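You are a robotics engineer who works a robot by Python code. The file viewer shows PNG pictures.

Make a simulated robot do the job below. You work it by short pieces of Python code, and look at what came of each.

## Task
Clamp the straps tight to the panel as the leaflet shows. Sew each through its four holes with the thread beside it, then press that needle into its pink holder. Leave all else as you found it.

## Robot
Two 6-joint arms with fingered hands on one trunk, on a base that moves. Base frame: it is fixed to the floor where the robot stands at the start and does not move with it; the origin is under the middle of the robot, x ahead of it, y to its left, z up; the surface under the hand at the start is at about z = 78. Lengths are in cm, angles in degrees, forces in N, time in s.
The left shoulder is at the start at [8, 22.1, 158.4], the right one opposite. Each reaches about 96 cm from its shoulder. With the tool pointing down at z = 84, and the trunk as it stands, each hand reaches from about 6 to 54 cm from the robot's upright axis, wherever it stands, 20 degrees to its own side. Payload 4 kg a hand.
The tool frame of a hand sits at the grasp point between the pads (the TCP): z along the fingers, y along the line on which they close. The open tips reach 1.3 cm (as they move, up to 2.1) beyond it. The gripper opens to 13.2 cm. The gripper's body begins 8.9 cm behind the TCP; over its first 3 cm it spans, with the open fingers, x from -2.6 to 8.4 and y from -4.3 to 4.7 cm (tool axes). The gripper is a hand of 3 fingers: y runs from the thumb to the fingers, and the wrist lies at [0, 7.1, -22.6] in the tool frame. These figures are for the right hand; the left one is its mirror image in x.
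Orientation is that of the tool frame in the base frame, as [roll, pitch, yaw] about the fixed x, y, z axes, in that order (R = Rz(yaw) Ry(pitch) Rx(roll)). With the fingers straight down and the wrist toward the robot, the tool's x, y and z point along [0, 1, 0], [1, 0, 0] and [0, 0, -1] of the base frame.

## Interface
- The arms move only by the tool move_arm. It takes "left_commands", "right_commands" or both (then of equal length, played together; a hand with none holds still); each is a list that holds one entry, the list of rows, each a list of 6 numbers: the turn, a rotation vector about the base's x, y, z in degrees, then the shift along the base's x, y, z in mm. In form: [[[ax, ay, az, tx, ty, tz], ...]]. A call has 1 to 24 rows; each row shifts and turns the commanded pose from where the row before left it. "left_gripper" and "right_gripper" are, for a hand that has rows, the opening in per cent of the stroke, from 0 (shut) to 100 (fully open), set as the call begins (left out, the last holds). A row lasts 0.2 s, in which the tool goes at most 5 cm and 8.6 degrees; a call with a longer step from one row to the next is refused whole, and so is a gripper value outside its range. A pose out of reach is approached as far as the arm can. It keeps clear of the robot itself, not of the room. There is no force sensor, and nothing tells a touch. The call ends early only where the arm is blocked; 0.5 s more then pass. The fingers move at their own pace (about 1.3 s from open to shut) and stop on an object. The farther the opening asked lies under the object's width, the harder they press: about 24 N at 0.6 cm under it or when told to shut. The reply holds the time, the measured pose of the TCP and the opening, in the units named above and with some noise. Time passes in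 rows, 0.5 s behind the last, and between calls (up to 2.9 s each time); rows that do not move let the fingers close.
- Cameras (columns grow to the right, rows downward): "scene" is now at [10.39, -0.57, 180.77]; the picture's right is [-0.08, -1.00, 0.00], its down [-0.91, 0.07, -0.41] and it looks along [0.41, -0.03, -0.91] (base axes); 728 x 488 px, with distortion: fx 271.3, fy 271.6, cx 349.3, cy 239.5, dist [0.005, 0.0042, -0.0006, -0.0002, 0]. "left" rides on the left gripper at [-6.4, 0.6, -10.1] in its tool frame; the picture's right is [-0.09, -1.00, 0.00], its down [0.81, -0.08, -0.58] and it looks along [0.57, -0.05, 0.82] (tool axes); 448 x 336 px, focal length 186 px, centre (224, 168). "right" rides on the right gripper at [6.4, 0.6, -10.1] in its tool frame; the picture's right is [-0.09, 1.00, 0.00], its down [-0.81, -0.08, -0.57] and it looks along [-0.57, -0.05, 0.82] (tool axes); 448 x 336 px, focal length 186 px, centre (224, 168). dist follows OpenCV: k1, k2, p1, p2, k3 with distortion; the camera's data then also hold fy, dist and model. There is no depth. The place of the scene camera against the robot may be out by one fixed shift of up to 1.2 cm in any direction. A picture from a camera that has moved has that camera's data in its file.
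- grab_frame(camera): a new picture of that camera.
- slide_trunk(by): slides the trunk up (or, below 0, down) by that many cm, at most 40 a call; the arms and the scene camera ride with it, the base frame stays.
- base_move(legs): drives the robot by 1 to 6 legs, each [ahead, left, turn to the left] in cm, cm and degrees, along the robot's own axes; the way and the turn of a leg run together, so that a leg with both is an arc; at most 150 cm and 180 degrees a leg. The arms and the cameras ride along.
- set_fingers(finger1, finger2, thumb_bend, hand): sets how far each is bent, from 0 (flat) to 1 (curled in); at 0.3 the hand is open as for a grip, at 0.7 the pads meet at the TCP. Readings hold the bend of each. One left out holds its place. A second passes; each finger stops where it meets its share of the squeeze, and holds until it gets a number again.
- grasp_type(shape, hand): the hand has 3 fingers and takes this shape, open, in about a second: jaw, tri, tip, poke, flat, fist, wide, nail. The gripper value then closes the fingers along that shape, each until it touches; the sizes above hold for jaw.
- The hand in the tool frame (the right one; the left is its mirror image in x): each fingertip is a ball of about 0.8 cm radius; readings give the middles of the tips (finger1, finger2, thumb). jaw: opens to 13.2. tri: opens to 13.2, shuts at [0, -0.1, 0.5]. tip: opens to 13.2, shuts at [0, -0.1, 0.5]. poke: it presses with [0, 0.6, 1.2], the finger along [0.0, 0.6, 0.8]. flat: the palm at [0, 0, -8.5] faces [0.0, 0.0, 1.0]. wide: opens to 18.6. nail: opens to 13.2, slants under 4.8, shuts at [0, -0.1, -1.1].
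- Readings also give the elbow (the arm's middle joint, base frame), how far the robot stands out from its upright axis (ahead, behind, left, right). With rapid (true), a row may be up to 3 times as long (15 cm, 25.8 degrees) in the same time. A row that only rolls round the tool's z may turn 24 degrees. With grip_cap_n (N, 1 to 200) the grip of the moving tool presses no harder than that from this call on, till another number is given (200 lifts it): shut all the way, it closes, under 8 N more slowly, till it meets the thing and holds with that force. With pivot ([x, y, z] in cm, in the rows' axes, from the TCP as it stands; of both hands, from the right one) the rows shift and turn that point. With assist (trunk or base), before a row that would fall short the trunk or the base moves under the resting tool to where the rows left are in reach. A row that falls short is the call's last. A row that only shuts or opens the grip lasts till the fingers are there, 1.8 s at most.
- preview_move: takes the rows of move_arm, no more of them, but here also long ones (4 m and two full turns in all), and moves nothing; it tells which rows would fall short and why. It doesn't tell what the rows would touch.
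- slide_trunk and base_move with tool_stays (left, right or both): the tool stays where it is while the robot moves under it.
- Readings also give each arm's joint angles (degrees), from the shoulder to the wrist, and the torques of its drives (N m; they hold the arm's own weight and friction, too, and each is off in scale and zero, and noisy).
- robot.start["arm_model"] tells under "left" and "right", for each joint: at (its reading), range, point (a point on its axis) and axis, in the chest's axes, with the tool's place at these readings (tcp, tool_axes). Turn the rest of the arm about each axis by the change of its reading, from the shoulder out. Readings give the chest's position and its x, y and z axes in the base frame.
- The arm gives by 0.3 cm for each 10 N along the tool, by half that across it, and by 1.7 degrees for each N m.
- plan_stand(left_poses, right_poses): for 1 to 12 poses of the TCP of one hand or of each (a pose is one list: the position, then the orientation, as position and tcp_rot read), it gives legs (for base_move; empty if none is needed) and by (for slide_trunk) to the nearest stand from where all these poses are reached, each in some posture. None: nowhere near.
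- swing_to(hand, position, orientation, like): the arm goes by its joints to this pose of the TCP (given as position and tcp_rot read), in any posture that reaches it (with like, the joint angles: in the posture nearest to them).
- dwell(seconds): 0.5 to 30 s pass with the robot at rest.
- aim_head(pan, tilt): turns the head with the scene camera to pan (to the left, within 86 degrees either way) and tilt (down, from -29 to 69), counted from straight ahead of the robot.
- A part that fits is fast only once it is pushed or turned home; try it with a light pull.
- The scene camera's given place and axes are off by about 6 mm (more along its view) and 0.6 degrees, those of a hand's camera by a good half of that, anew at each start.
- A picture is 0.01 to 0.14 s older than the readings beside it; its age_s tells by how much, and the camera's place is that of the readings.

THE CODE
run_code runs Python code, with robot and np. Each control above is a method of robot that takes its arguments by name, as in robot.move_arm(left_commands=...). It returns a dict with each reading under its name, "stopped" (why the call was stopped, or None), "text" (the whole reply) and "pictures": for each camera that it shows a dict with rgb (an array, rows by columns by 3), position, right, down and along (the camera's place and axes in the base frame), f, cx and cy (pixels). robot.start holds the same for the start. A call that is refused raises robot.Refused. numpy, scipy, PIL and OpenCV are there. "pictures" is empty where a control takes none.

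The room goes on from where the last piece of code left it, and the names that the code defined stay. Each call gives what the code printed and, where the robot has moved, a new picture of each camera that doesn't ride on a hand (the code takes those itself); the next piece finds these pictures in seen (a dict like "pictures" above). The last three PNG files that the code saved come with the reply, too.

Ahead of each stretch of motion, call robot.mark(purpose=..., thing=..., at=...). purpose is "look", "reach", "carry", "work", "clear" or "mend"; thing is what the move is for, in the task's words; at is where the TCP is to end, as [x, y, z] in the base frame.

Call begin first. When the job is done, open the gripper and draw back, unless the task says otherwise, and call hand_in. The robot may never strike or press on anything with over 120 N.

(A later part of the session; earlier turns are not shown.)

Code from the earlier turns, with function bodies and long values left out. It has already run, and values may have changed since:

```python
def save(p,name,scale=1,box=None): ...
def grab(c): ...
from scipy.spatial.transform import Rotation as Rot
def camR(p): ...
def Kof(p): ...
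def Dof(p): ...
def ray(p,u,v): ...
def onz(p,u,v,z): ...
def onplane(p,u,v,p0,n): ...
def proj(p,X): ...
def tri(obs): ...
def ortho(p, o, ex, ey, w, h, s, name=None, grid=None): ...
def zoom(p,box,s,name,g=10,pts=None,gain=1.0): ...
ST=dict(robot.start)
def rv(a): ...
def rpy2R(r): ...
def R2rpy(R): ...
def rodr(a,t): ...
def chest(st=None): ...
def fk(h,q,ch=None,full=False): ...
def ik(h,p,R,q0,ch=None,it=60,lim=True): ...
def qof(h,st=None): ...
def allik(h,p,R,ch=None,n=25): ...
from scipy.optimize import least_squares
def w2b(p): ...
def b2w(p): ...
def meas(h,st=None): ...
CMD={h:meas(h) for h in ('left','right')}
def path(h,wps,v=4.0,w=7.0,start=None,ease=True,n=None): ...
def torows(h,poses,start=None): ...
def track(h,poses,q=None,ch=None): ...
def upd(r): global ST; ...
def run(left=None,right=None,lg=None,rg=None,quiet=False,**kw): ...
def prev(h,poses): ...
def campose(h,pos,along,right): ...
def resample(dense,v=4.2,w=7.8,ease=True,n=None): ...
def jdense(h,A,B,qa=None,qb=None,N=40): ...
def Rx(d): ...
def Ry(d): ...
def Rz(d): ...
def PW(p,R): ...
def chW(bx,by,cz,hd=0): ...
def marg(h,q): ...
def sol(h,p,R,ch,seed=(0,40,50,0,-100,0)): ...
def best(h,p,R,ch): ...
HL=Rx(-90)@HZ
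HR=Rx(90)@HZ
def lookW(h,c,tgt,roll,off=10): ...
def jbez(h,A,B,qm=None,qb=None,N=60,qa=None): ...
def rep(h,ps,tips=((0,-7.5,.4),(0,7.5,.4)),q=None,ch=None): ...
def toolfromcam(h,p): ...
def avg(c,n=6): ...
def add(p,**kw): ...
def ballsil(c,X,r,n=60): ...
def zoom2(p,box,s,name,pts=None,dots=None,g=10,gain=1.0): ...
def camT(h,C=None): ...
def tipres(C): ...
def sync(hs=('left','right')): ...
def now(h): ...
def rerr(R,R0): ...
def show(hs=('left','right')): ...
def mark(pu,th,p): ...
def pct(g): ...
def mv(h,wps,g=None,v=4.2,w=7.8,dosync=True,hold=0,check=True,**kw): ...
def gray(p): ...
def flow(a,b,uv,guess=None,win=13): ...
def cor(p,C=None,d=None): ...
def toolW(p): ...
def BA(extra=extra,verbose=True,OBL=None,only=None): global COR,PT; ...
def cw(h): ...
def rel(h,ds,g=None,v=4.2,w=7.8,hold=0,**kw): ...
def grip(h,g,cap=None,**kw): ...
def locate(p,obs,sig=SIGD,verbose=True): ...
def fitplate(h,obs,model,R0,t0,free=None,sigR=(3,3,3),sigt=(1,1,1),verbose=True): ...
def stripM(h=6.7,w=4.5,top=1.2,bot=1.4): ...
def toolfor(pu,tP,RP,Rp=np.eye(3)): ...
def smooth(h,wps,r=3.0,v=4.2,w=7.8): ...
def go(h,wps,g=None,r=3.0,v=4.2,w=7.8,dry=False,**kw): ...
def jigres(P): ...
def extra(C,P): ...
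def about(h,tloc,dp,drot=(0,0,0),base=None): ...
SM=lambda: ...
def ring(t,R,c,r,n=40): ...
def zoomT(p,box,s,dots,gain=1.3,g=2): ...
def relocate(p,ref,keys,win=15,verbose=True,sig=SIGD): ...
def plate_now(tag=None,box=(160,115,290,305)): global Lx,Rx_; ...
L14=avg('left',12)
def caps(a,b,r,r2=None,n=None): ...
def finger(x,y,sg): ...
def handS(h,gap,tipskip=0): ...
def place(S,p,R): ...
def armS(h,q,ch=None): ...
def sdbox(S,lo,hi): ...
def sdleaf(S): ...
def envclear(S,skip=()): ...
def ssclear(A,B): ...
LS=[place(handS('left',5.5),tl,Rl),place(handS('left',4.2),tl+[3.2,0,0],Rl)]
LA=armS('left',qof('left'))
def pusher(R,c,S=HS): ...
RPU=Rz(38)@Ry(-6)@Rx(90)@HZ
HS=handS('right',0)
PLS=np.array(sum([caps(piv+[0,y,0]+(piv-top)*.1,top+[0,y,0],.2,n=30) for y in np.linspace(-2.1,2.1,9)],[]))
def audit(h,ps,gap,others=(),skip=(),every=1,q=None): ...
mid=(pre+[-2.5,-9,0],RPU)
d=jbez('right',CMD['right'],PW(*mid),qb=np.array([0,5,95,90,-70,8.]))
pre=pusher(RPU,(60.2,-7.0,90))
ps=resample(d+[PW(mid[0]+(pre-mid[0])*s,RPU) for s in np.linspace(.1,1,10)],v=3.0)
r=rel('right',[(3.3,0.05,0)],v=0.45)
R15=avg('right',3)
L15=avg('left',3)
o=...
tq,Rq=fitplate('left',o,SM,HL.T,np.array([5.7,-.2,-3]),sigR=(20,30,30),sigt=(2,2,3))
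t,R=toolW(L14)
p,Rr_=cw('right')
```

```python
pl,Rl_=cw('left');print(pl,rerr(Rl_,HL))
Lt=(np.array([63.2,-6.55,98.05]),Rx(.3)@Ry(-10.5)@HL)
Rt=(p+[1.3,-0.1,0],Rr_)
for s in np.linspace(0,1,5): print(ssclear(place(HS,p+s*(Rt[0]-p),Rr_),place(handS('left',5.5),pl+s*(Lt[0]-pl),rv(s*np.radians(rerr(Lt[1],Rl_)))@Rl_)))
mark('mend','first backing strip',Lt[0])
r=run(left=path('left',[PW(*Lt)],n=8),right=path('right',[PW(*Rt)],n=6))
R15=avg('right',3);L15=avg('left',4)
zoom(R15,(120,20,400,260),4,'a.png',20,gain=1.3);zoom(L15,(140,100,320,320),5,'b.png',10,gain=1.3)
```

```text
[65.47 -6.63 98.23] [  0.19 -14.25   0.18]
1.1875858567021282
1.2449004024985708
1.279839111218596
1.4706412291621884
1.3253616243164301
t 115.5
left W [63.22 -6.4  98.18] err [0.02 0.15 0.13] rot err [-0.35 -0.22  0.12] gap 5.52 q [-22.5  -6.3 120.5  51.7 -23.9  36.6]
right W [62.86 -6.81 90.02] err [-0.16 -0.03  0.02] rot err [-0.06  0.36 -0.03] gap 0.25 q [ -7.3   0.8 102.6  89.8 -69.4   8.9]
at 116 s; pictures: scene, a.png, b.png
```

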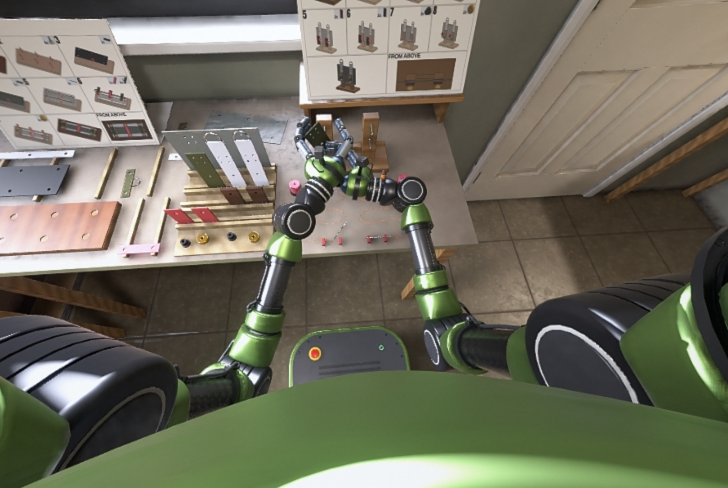

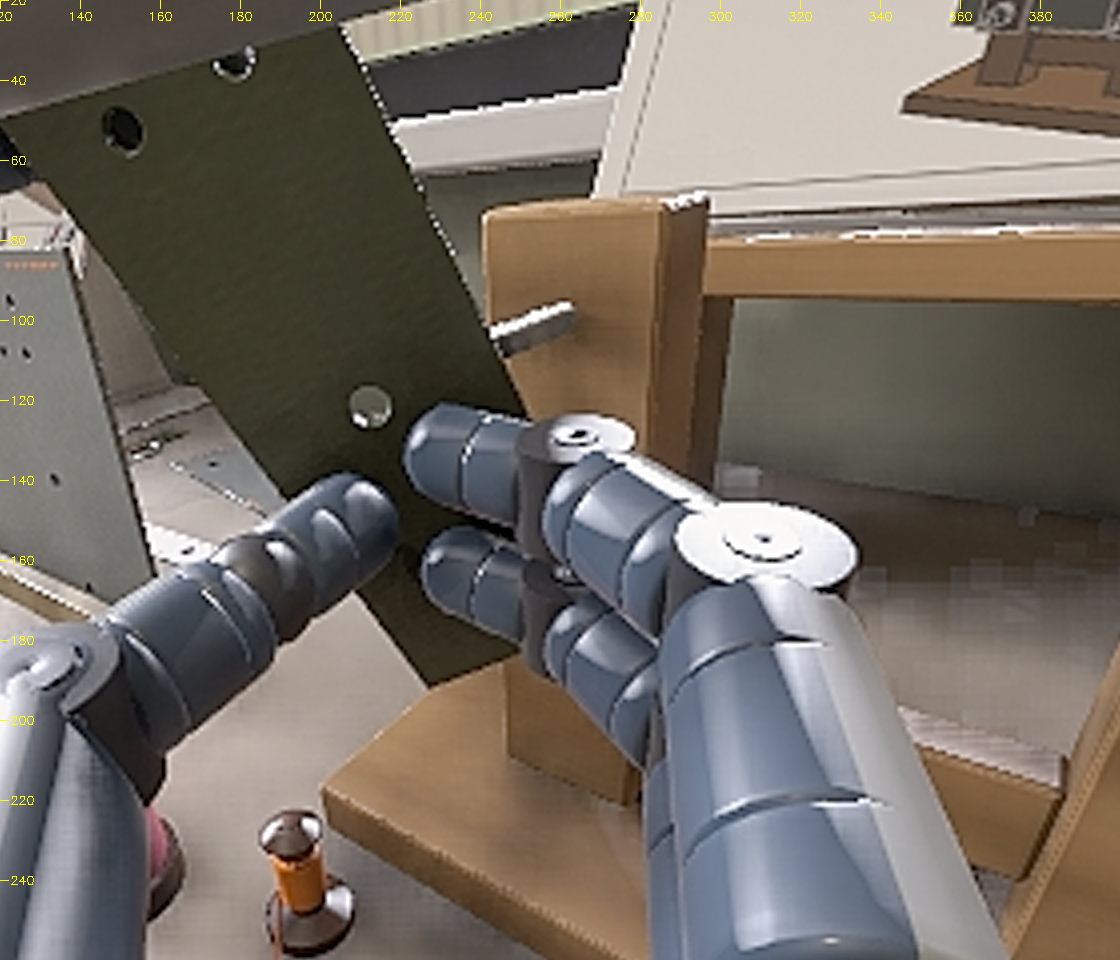

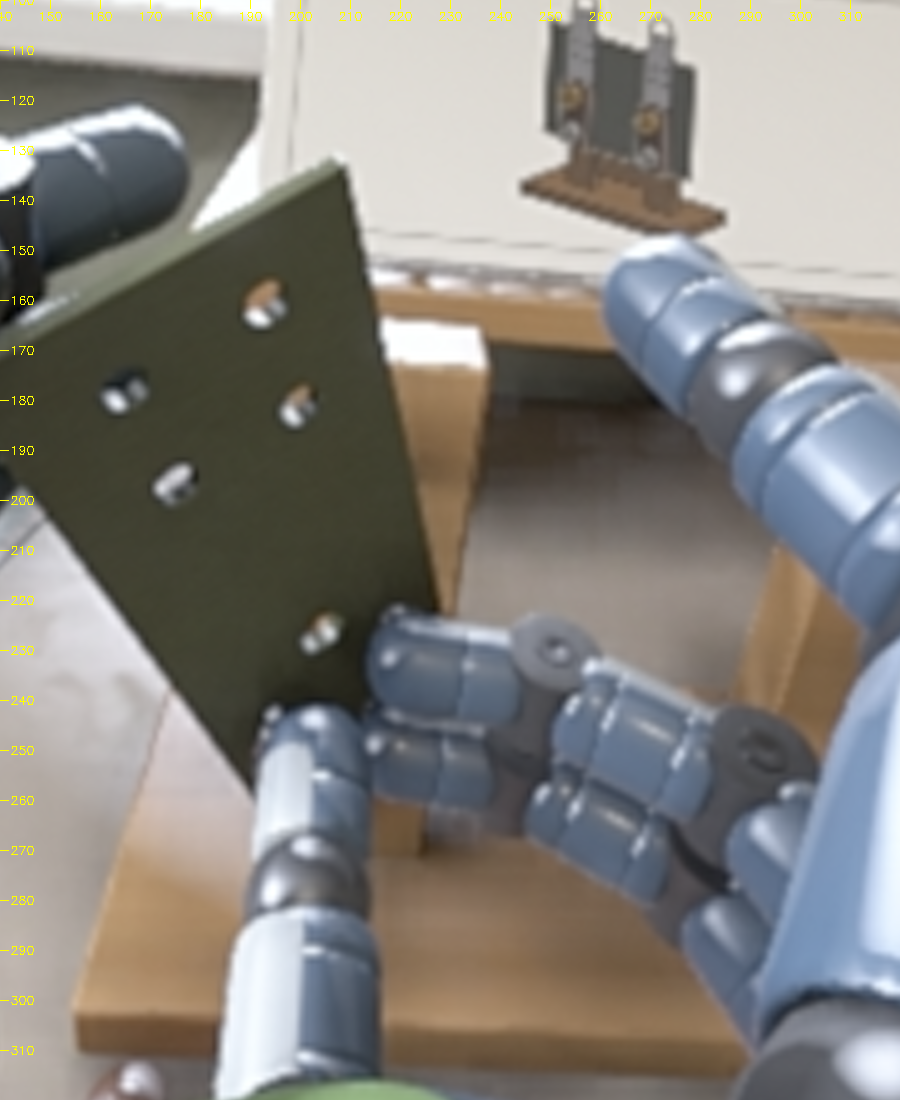

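```python
def fitW(views,model,t0,R0,sigt=2,sigR=30,verbose=True):
    """plate pose in W from several located pictures: views [(pic,{key:(u,v[,sigma])})]"""
    M=model();cs=[cor(p) for p,o in views]
    def f(x):
        R=R0@rv(np.radians(x[3:]));r=[]
        for c,(p,o) in zip(cs,views):
            X=np.array([M[k] for k in o])@R.T+t0+x[:3];r.append(((proj(c,X)-[v[:2] for v in o.values()])/np.array([[v[2] if len(v)>2 else .5] for v in o.values()])).ravel())
        return np.r_[np.concatenate(r),x[:3]/sigt,x[3:]/sigR]
    s=least_squares(f,np.zeros(6),loss='soft_l1',f_scale=2);t=t0+s.x[:3];R=R0@rv(np.radians(s.x[3:]))
    if verbose: print('u',t,'l',t+R@[0,0,-5],'twist,pitch,roll',Rot.from_matrix(R).as_euler('zyx',degrees=True),'sd',np.sqrt(np.diag(np.linalg.inv(s.jac.T@s.jac))),'\nres',s.fun[:-6].round(1))
    return t,R
L16=avg('left',4);R16=avg('right',4)
zoom(L16,(100,100,320,320),5,'b.png',10,gain=1.5)
locate(L16,{'JFL':(154.8,302.5),'LpFR':(237.3,173.5),'LpBR':(234.5,165.5)})
locate(R16,{'JFL':(200.3,217.5),'LpFL':(240.7,73.5),'LpFR':(285.5,70.5),'LpBR':(297,68),'LuB':(261.5,99.5)})
tq,Rq=fitW([(L16,dict(a=(164.7,178),b=(193,160.5),c=(175,196.5),d=(199.7,181),u=(204,226.7),TR=(207.3,132.3,1))),(R16,dict(c=(150.7,52.8),d=(178.5,35),u=(212.6,121.5),BL=(227,192)))],SM,np.array([64,-6,92.]),np.eye(3))
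t,R=toolW(L16)
for k in ([.13,2.27,5.8],[.13,-2.27,5.8],[.13,2.27,8],[.13,-2.27,8]): print(R.T@(tq+Rq@k-t))
t,R=toolW(R16);print([Rq.T@(t+R@np.array(x)-tq) for x in ST['right_fingertips']])
```

```text
locate [-0.14 -0.12 -0.04  0.02  0.16 -0.06] res px [-0.2  0.3 -0.2  0.1  1.4 -0. ]
locate [ 0.1  -0.15  0.04  0.09  0.03 -0.07] res px [-0.  -0.   0.3  0.2  0.5  0.4 -0.   0.1 -0.4 -1.5]
u [63.63 -5.82 91.88] l [65.4  -6.92 87.34] twist,pitch,roll [ 34.68 -20.71 -13.64] sd [0.03 0.03 0.02 0.22 0.27 1.16] 
res [ 0.6 -1.7 -0.2 -0.   0.8  0.4  0.1 -0.5  0.4 -0.5 -0.1 -0.7  0.5  2.9 -1.9 -0.3 -0.6  1.2 -0.1 -0.6]
[ 1.33  3.76 -2.89]
[ 0.04  0.34 -0.2 ]
[-0.78  4.24 -3.29]
[-2.07  0.83 -0.6 ]
[array([-1.01, -1.13, -0.96]), array([-1.08, -0.3 , -3.24]), array([-1.07,  1.17, -1.32])]
at 119 s; pictures: b.png
```

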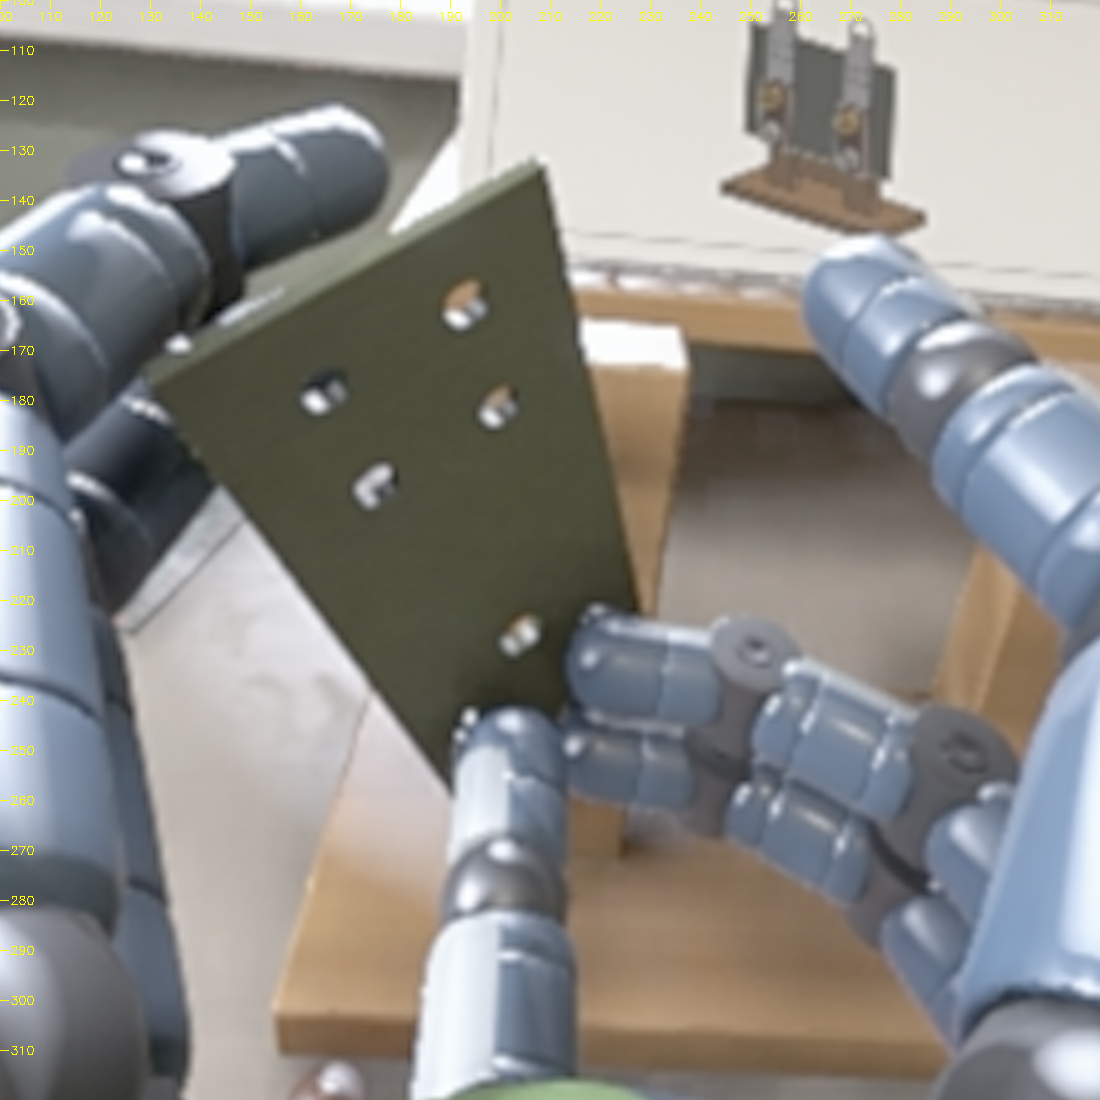

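```python
pl,Rl_=cw('left');pr,Rr_=cw('right')
Lt=(np.array([71.0,-6.7,98.4]),Rx(.3)@Ry(9)@HL)
def lerp(a,b,f): return (a[0]+f*(b[0]-a[0]),rv(f*Rot.from_matrix(b[1]@a[1].T).as_rotvec())@a[1])
for s in np.linspace(0,1,8):
    S_=place(handS('left',5.5),*lerp((pl,Rl_),Lt,s));print(round(s,2),ssclear(place(HS,pr,Rr_),S_),envclear(S_))
m=lerp((pl,Rl_),Lt,0.6)
mark('mend','first backing strip',m[0])
r=run(left=path('left',[PW(*m)],n=10))
R15=avg('right',3);L15=avg('left',4)
zoom(R15,(80,0,360,240),4,'a.png',20,gain=1.3);zoom(L15,(40,100,380,336),4,'b.png',20,gain=1.3)
```

```text
0.0 1.3253616243164301 (np.float64(4.808443929715981), 'pinLu')
0.14 1.5406414878352992 (np.float64(4.105720345789736), 'postL')
0.29 1.5130266163411372 (np.float64(3.3444108075981642), 'postL')
0.43 1.6655222834903745 (np.float64(2.7424993694409787), 'postL')
0.57 1.8925040558680921 (np.float64(2.3902047865512186), 'postL')
0.71 2.372207661950897 (np.float64(2.3415894790495457), 'postL')
0.86 3.0681568068912535 (np.float64(2.357906744813743), 'postL')
1.0 3.9368976307781667 (np.float64(2.4141575007206857), 'postL')
t 121.1
left W [67.76 -6.62 98.21] err [-0.12  0.02 -0.05] rot err [-0.16 -0.44  0.14] gap 5.57 q [-20.2   2.5 119.5  34.7 -37.8  61.4]
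at 121 s; pictures: scene, a.png, b.png
```

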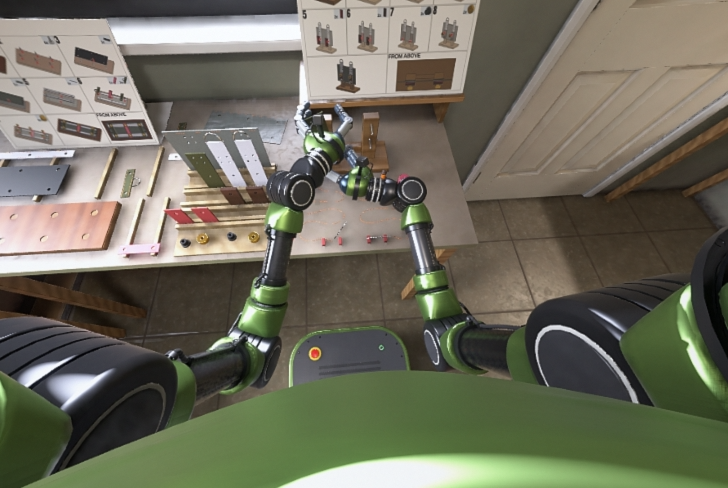

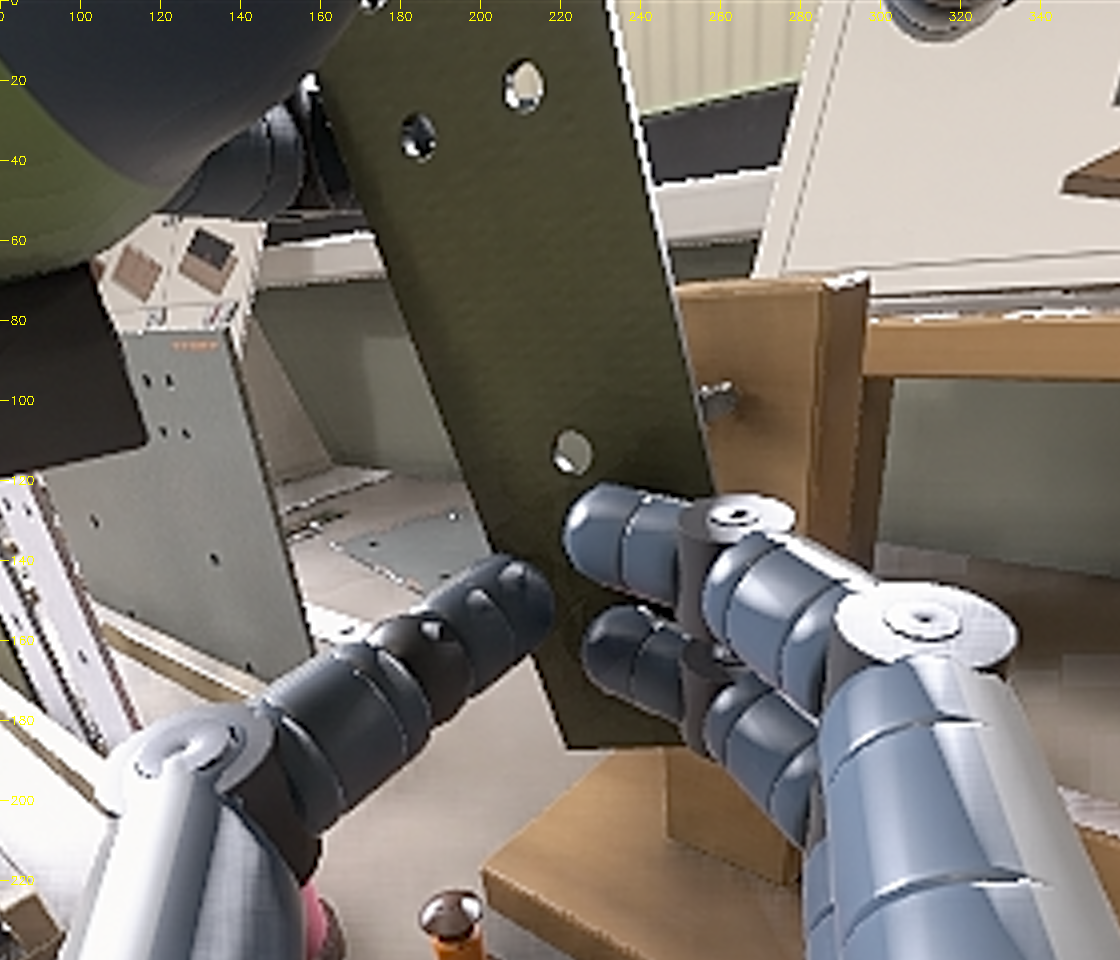

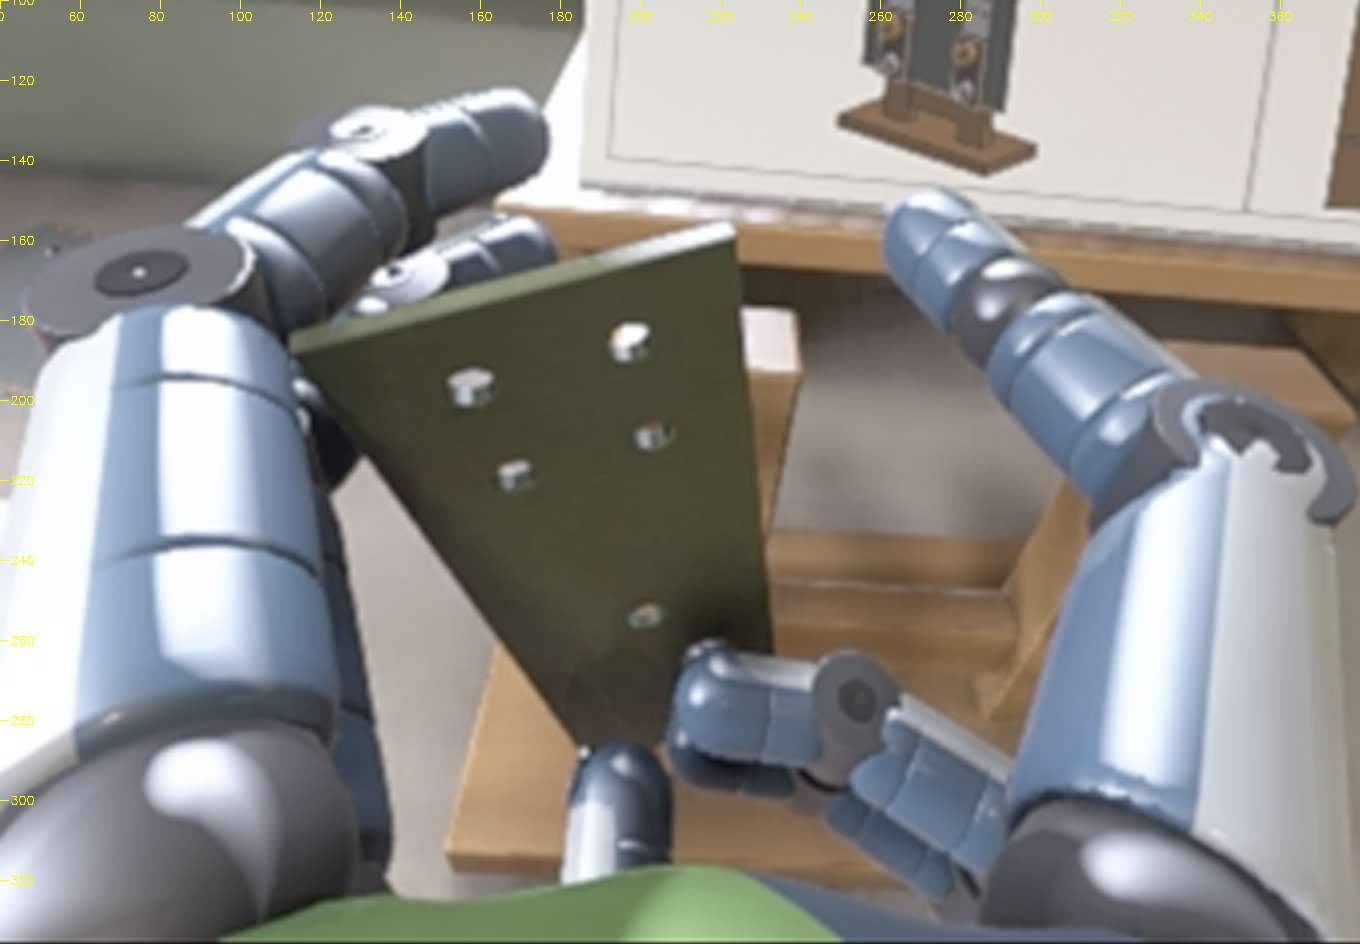

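```python
L17=avg('left',4);R17=avg('right',4)
locate(L17,{'JFL':(151.5,312.3),'LpFR':(240.3,193),'LpBR':(238.3,177.3),'RpBR':(364,187.3)})
locate(R17,{'JFL':(200.3,217.5),'LpFR':(285.5,70.5),'LpBR':(297,68),'LuB':(261.5,99.5)})
tq,Rq=fitW([(L17,dict(a=(157.8,196.5,.8),b=(197.5,185.3,.8),c=(169,218.5,.8),d=(203.5,208.5,.8),u=(201.3,253.7),TR=(223,157.3,1),TL=(113,185.5,1))),(R17,dict(c=(184.7,34),d=(210.8,21.5),u=(223,113),BL=(221.5,186.5)))],SM,np.array([64,-6,92.]),np.eye(3))
t,R=toolW(L17)
for k in ([.13,2.27,5.8],[.13,-2.27,5.8],[.13,2.27,8],[.13,-2.27,8]): print(R.T@(tq+Rq@k-t))
t,R=toolW(R17);print([Rq.T@(t+R@np.array(x)-tq) for x in ST['right_fingertips']],t-cw('right')[0])
zoom(L17,(40,100,380,336),4,'b.png',20,gain=1.3)
```

```text
locate [-0.04 -0.01  0.03 -0.01  0.2   0.08] res px [ 0.1  0.6 -0.3 -0.4  0.5 -0.2 -0.1  0.2]
locate [ 0.08 -0.15  0.05  0.1   0.01 -0.06] res px [ 0.   0.   0.6  0.5  0.   0.2 -0.3 -1.4]
u [64.61 -5.97 92.27] l [65.21 -6.81 87.37] twist,pitch,roll [17.67 -6.92 -9.7 ] sd [0.03 0.02 0.02 0.21 0.25 0.91] 
res [ 1.  -0.2  0.4 -0.2  0.8 -0.2  0.2 -0.8  1.2 -0.5  0.2 -1.2  0.5 -0.4 -2.   1.2 -2.4  0.7 -0.8  0.3  0.2 -0.5]
[ 0.85  3.79 -4.37]
[-0.08 -0.45 -3.03]
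[-1.3   4.17 -4.66]
[-2.23 -0.07 -3.33]
[array([-1.32, -0.99, -1.1 ]), array([-1.16, -0.54, -3.47]), array([-2.02,  1.11, -1.81])] [-0.07 -0.18  0.07]
at 124 s; pictures: b.png
```

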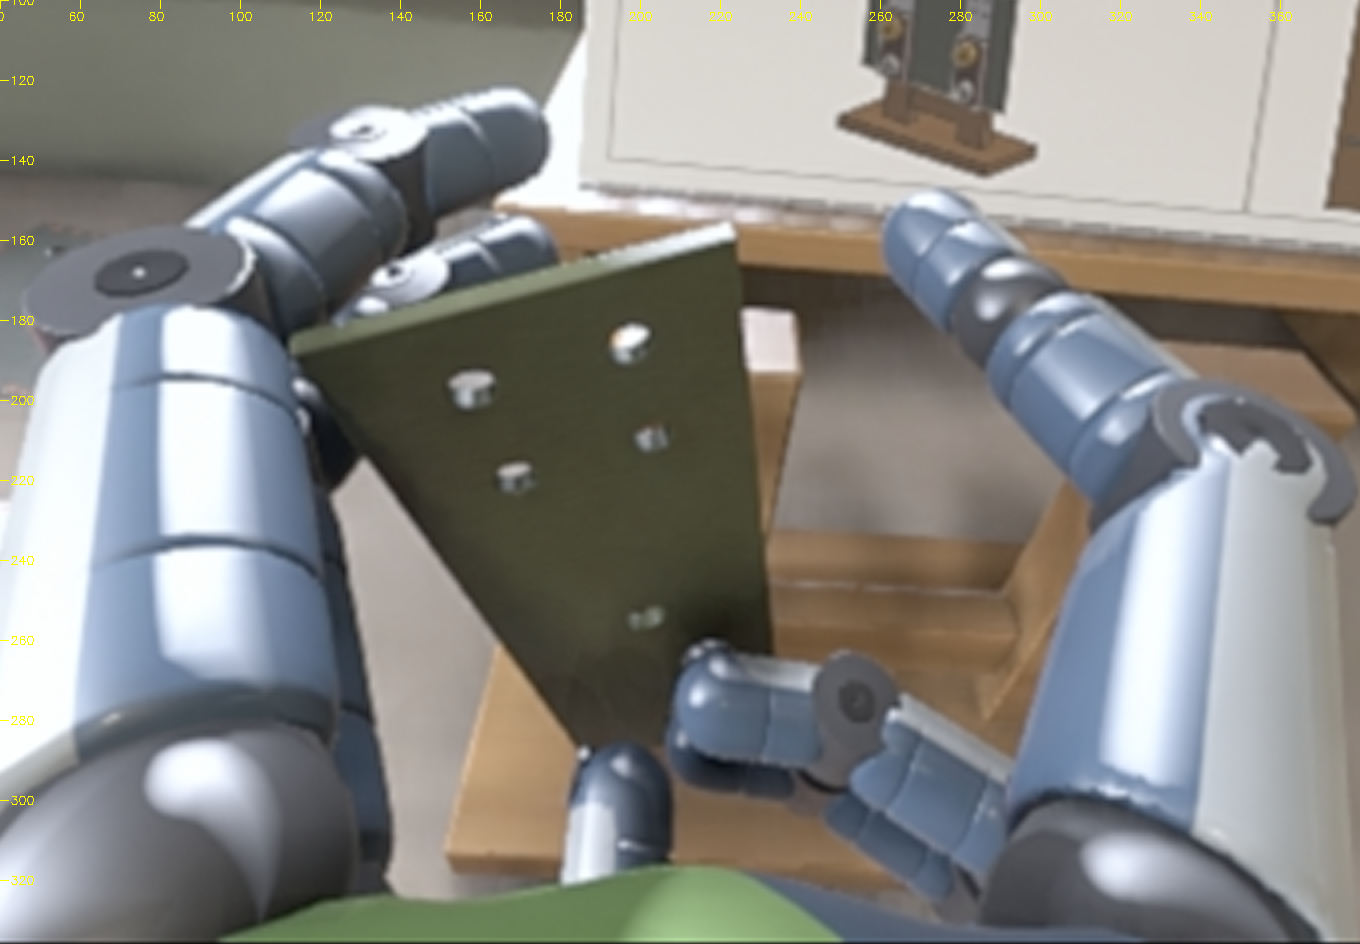

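```python
pl,Rl_=cw('left');pr,Rr_=cw('right');off=toolW(R17)[0]-pr
RG=Rq@HR;pG=tq+Rq@[0.13-0.47,0,-2.6]
print(pG,Rot.from_matrix(RG@HR.T).as_euler('zyx',degrees=True))
pre=(pG-1.75*RG[:,2],RG)
PLS=np.array([np.r_[tq+Rq@[.13,y,z],.14] for y in np.linspace(-2.14,2.14,15) for z in np.linspace(-6.3,7.9,45)])
for pit in (0,10,15,20,25):
    Lp=about('left',np.array([-1.3,4.17,-4.66]),(0,0,0),(0,pit,0));S_=place(handS('left',5.5),*Lp)
    print(pit,Lp[0],'env',envclear(S_),'hands',[round(ssclear(place(handS('right',g),*x),S_),2) for g,x in ((0.3,(pr,Rr_)),(3,lerp((pr,Rr_),pre,.5)),(5.6,pre),(5.6,(pG,RG)))],'plate',ssclear(S_,PLS))
for s in np.linspace(0,1,6):
    x=lerp((pr+off,Rr_),pre,s);print(s,[round(ssclear(place(handS('right',g),*x),PLS),2) for g in (.3,2,4,5.6)],envclear(place(handS('right',5.6),*x)))
print(ik('right',*PW(*pre),qof('right')),ssclear(place(handS('right',5.6),*pre),armS('left',qof('left'))))
```

```text
[64.6  -6.52 89.7 ] [17.67 -6.92 -9.7 ]
0 [67.88 -6.64 98.26] env (np.float64(2.3580031822930145), 'postL') hands [np.float64(1.97), np.float64(0.57), np.float64(-0.33), np.float64(-1.28)] plate -0.12380364348981165
10 [67.56 -6.64 97.48] env (np.float64(1.8274828025392316), 'postL') hands [np.float64(2.68), np.float64(1.4), np.float64(0.81), np.float64(-0.06)] plate -0.11237986085106944
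15 [67.35 -6.64 97.11] env (np.float64(1.7205153631768006), 'postL') hands [np.float64(3.11), np.float64(1.92), np.float64(1.48), np.float64(0.61)] plate -0.10584555597894141
20 [67.12 -6.64 96.76] env (np.float64(1.7427511306688659), 'postL') hands [np.float64(3.5), np.float64(2.48), np.float64(2.11), np.float64(1.29)] plate -0.09883907239255685
25 [66.85 -6.64 96.44] env (np.float64(1.8908299616734021), 'postL') hands [np.float64(3.9), np.float64(3.08), np.float64(2.77), np.float64(1.87)] plate -0.09142152683967375
0.0 [np.float64(0.39), np.float64(0.11), np.float64(-0.22), np.float64(-0.06)] (np.float64(1.8852091789055507), 'pinLl')
0.2 [np.float64(0.46), np.float64(0.24), np.float64(-0.02), np.float64(0.23)] (np.float64(2.0657611717680524), 'pinLu')
0.4 [np.float64(0.54), np.float64(0.36), np.float64(0.21), np.float64(0.52)] (np.float64(2.1911778108139472), 'pinLu')
0.6000000000000001 [np.float64(0.62), np.float64(0.5), np.float64(0.45), np.float64(0.8)] (np.float64(2.31344584538712), 'pinLu')
0.8 [np.float64(0.7), np.float64(0.65), np.float64(0.69), np.float64(1.08)] (np.float64(2.4319570681888854), 'pinLu')
1.0 [np.float64(0.8), np.float64(0.8), np.float64(0.93), np.float64(1.35)] (np.float64(2.5462351461226937), 'pinLu')
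(array([-17.56,  -4.99, 111.59,  64.9 , -44.33,  18.54]), np.float64(0.0034108750700427796)) 7.515600889347835
at 124 s; pictures: none, as the robot has not moved
```

```python
Lp=[about('left',np.array([-1.3,4.17,-4.66]),(-0.1*s,0,0),(0,18*s,0)) for s in np.linspace(0.1,1,10)]
psL=[PW(*x) for x in Lp]
psR=[CMD['right']]*2+path('right',[PW(pre[0]-off,pre[1])],n=8)
mark('mend','first backing strip',pre[0])
r=run(left=psL,right=psR)
r=grip('right',5.7)
L18=avg('left',4);R18=avg('right',4)
zoom(R18,(100,0,380,240),4,'a.png',20,gain=1.3);zoom(L18,(40,100,380,336),4,'b.png',20,gain=1.3)
```

```text
t 126.6
left W [67.07 -6.65 96.95] err [-0.05 -0.01  0.05] rot err [-0.18 -0.15  0.11] gap 5.57 q [-19.9   7.8 124.   25.2 -59.8  83.1]
right W [62.86 -6.99 89.71] err [-0.15 -0.09  0.19] rot err [-0.07  0.31  0.03] gap 0.3 q [-17.9  -5.5 112.6  64.2 -44.2  19.4]
t 127.7 gap 5.63 [[1.19, 3.57, 0.47], [-1.2, 3.55, 0.55], [0.08, -3.69, 0.34]] [0.53, 0.53, 0.53]
at 128 s; pictures: scene, a.png, b.png
```

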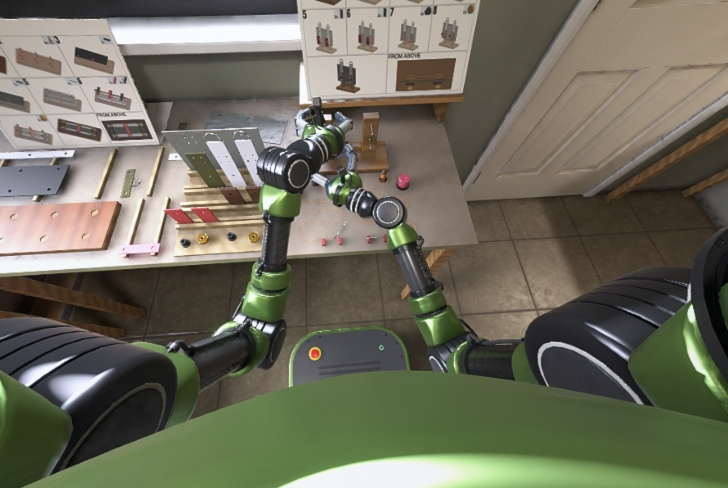

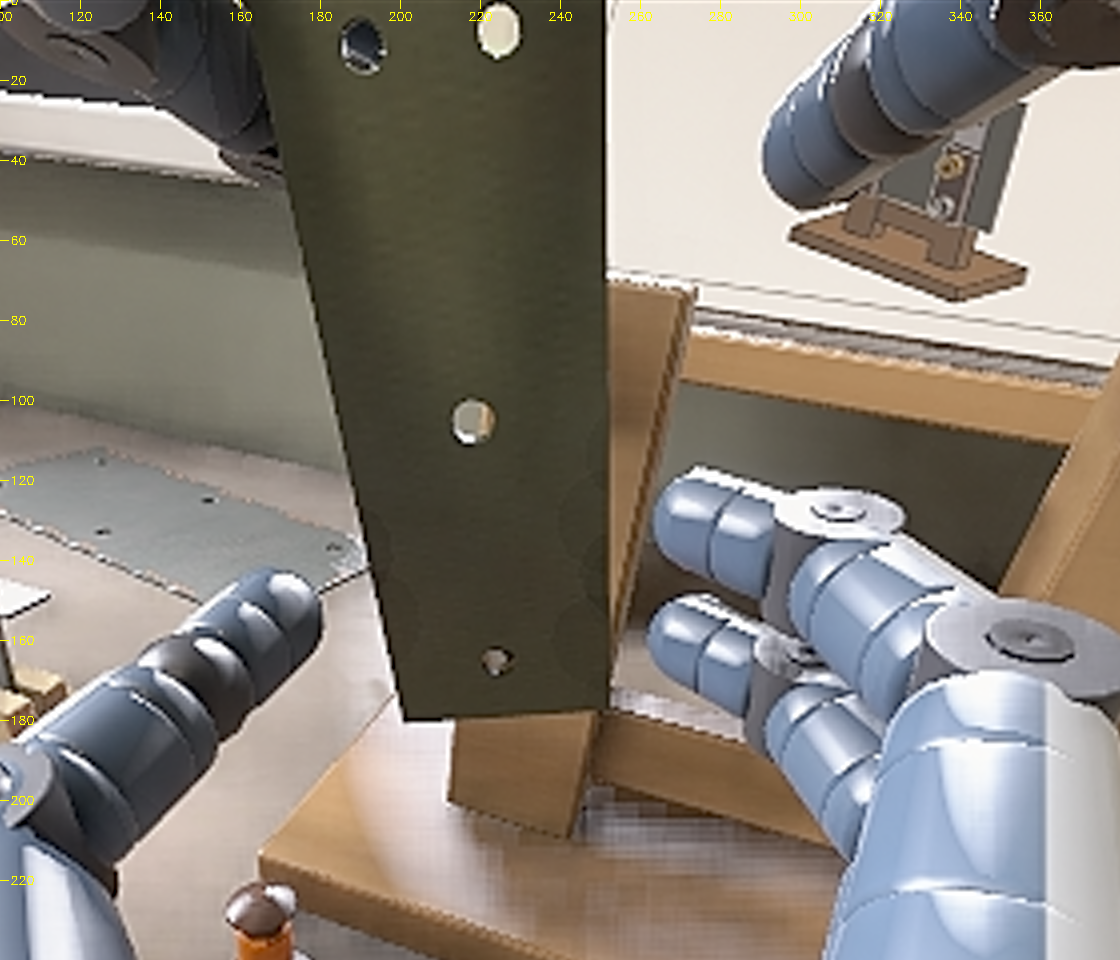

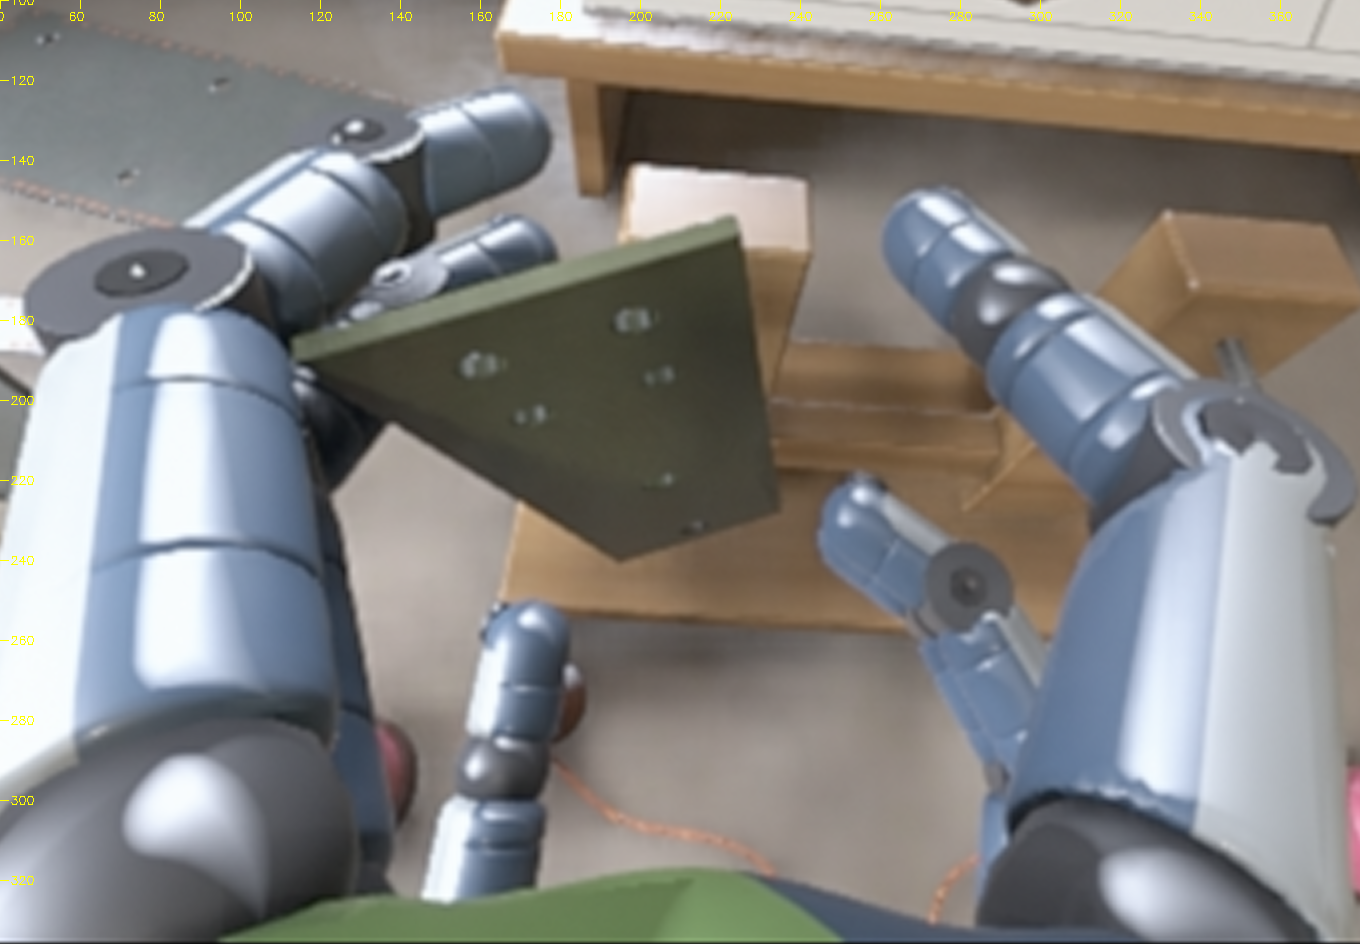

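```python
R19=avg('right',4)
print(flow(R18,R19,[(190.7,11),(217.5,105),(224,165.5)]))
o=dict(c=(190.8,11.2),d=(224.8,7.7),u=(218.2,105.3),l=(223.8,165.5,.7),BL=(201,180,.6),BR=(252.2,177.2,.6))
tr,Rr2=fitplate('right',o,SM,HR.T,np.array([2.6,0,2]),sigR=(10,10,10),sigt=(2,2,3))
print('edges',tr+Rr2@[.13,2.27,-2.6],tr+Rr2@[.13,-2.27,-2.6])
locate(R18,{'JFL':(164.5,213),'LpBR':(274.3,71.7)})
locate(L18,{'JFL':(164.5,252),'LpFR':(242.7,163),'LpBR':(241.7,145),'RpBR':(372,156.5),'RpFL':(338.3,172),'RpBL':(331.7,152.7),'RpF0':(280.5,227)})
tq,Rq=fitW([(L18,dict(a=(160.5,191.3,1),b=(199,180,1),TR=(224,156,1),TL=(113,186.5,1),BL=(195.3,240),BR=(234.5,227.5))),(R18,o)],SM,np.array([64,-6,92.]),np.eye(3))
t,R=toolW(R18);print([R.T@(tq+Rq@k-t) for k in ([.13,2.27,-2.6],[.13,-2.27,-2.6])],rerr(R.T@Rq,HR.T))
```

```text
[[190.67  11.02]
 [217.46 105.02]
 [224.05 165.58]]
t [ 2.57 -0.02  2.08] rot [ 0.14  0.03 -1.15] free [] sd [0.01 0.01 0.05 0.17 0.69 1.43] 
res {'c': [0.1, 0.3], 'd': [-0.0, -0.3], 'u': [-0.1, 0.1], 'l': [0.8, 0.1], 'BL': [-0.5, -0.0], 'BR': [-0.1, -0.1]}
edges [-0.03 -2.29  2.25] [-0.04  2.25  2.16]
locate [-0.04 -0.12 -0.03 -0.15  0.01  0.  ] res px [ 0.3  0.6  0.  -0.2]
locate [ 0.08  0.02 -0.1  -0.03  0.11  0.05] res px [ 0.2 -0.2 -0.2  0.2  0.5 -0.3 -0.6  0.1  0.6 -0.2 -1.4  0.   0.6  0.6]
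u [64.59 -5.96 92.26] l [65.22 -6.78 87.37] twist,pitch,roll [16.71 -7.23 -9.51] sd [0.03 0.02 0.01 0.16 0.22 0.68] 
res [-1.4 -0.1 -0.9  0.2  0.7 -0.2 -1.1  0.7 -2.2  1.7  1.4  1.9  1.3  1.5  0.7  0.4  0.4 -0.4  1.4 -1.4 -0.3 -2.2 -0.5 -2.3]
[array([-0.04, -2.28,  2.4 ]), array([-0.06,  2.26,  2.31])] [-1.16  0.75  0.19]
at 131 s; pictures: none, as the robot has not moved
```

```python
pr,Rr_=cw('right')
mark('mend','first backing strip',pr+1.83*Rr_[:,2])
r=rel('right',[1.83*Rr_[:,2]],v=0.7)
r=grip('right',0,cap=20)
R20=avg('right',4);L20=avg('left',3)
zoom(R20,(100,0,380,240),4,'a.png',20,gain=1.3);zoom(L20,(40,100,380,336),4,'b.png',20,gain=1.3)
```

```text
t 131.9
right W [64.58 -6.31 89.8 ] err [-0.16  0.    0.16] rot err [-0.06  0.31 -0.01] gap 5.64 q [-17.9  -2.7 109.9  64.2 -44.3  19.5]
t 133.1 gap 4.11 [[1.24, 2.88, 0.58], [-1.15, 2.85, 0.52], [-0.01, -2.83, 0.28]] [0.57, 0.57, 0.57]
at 133 s; pictures: scene, a.png, b.png
```

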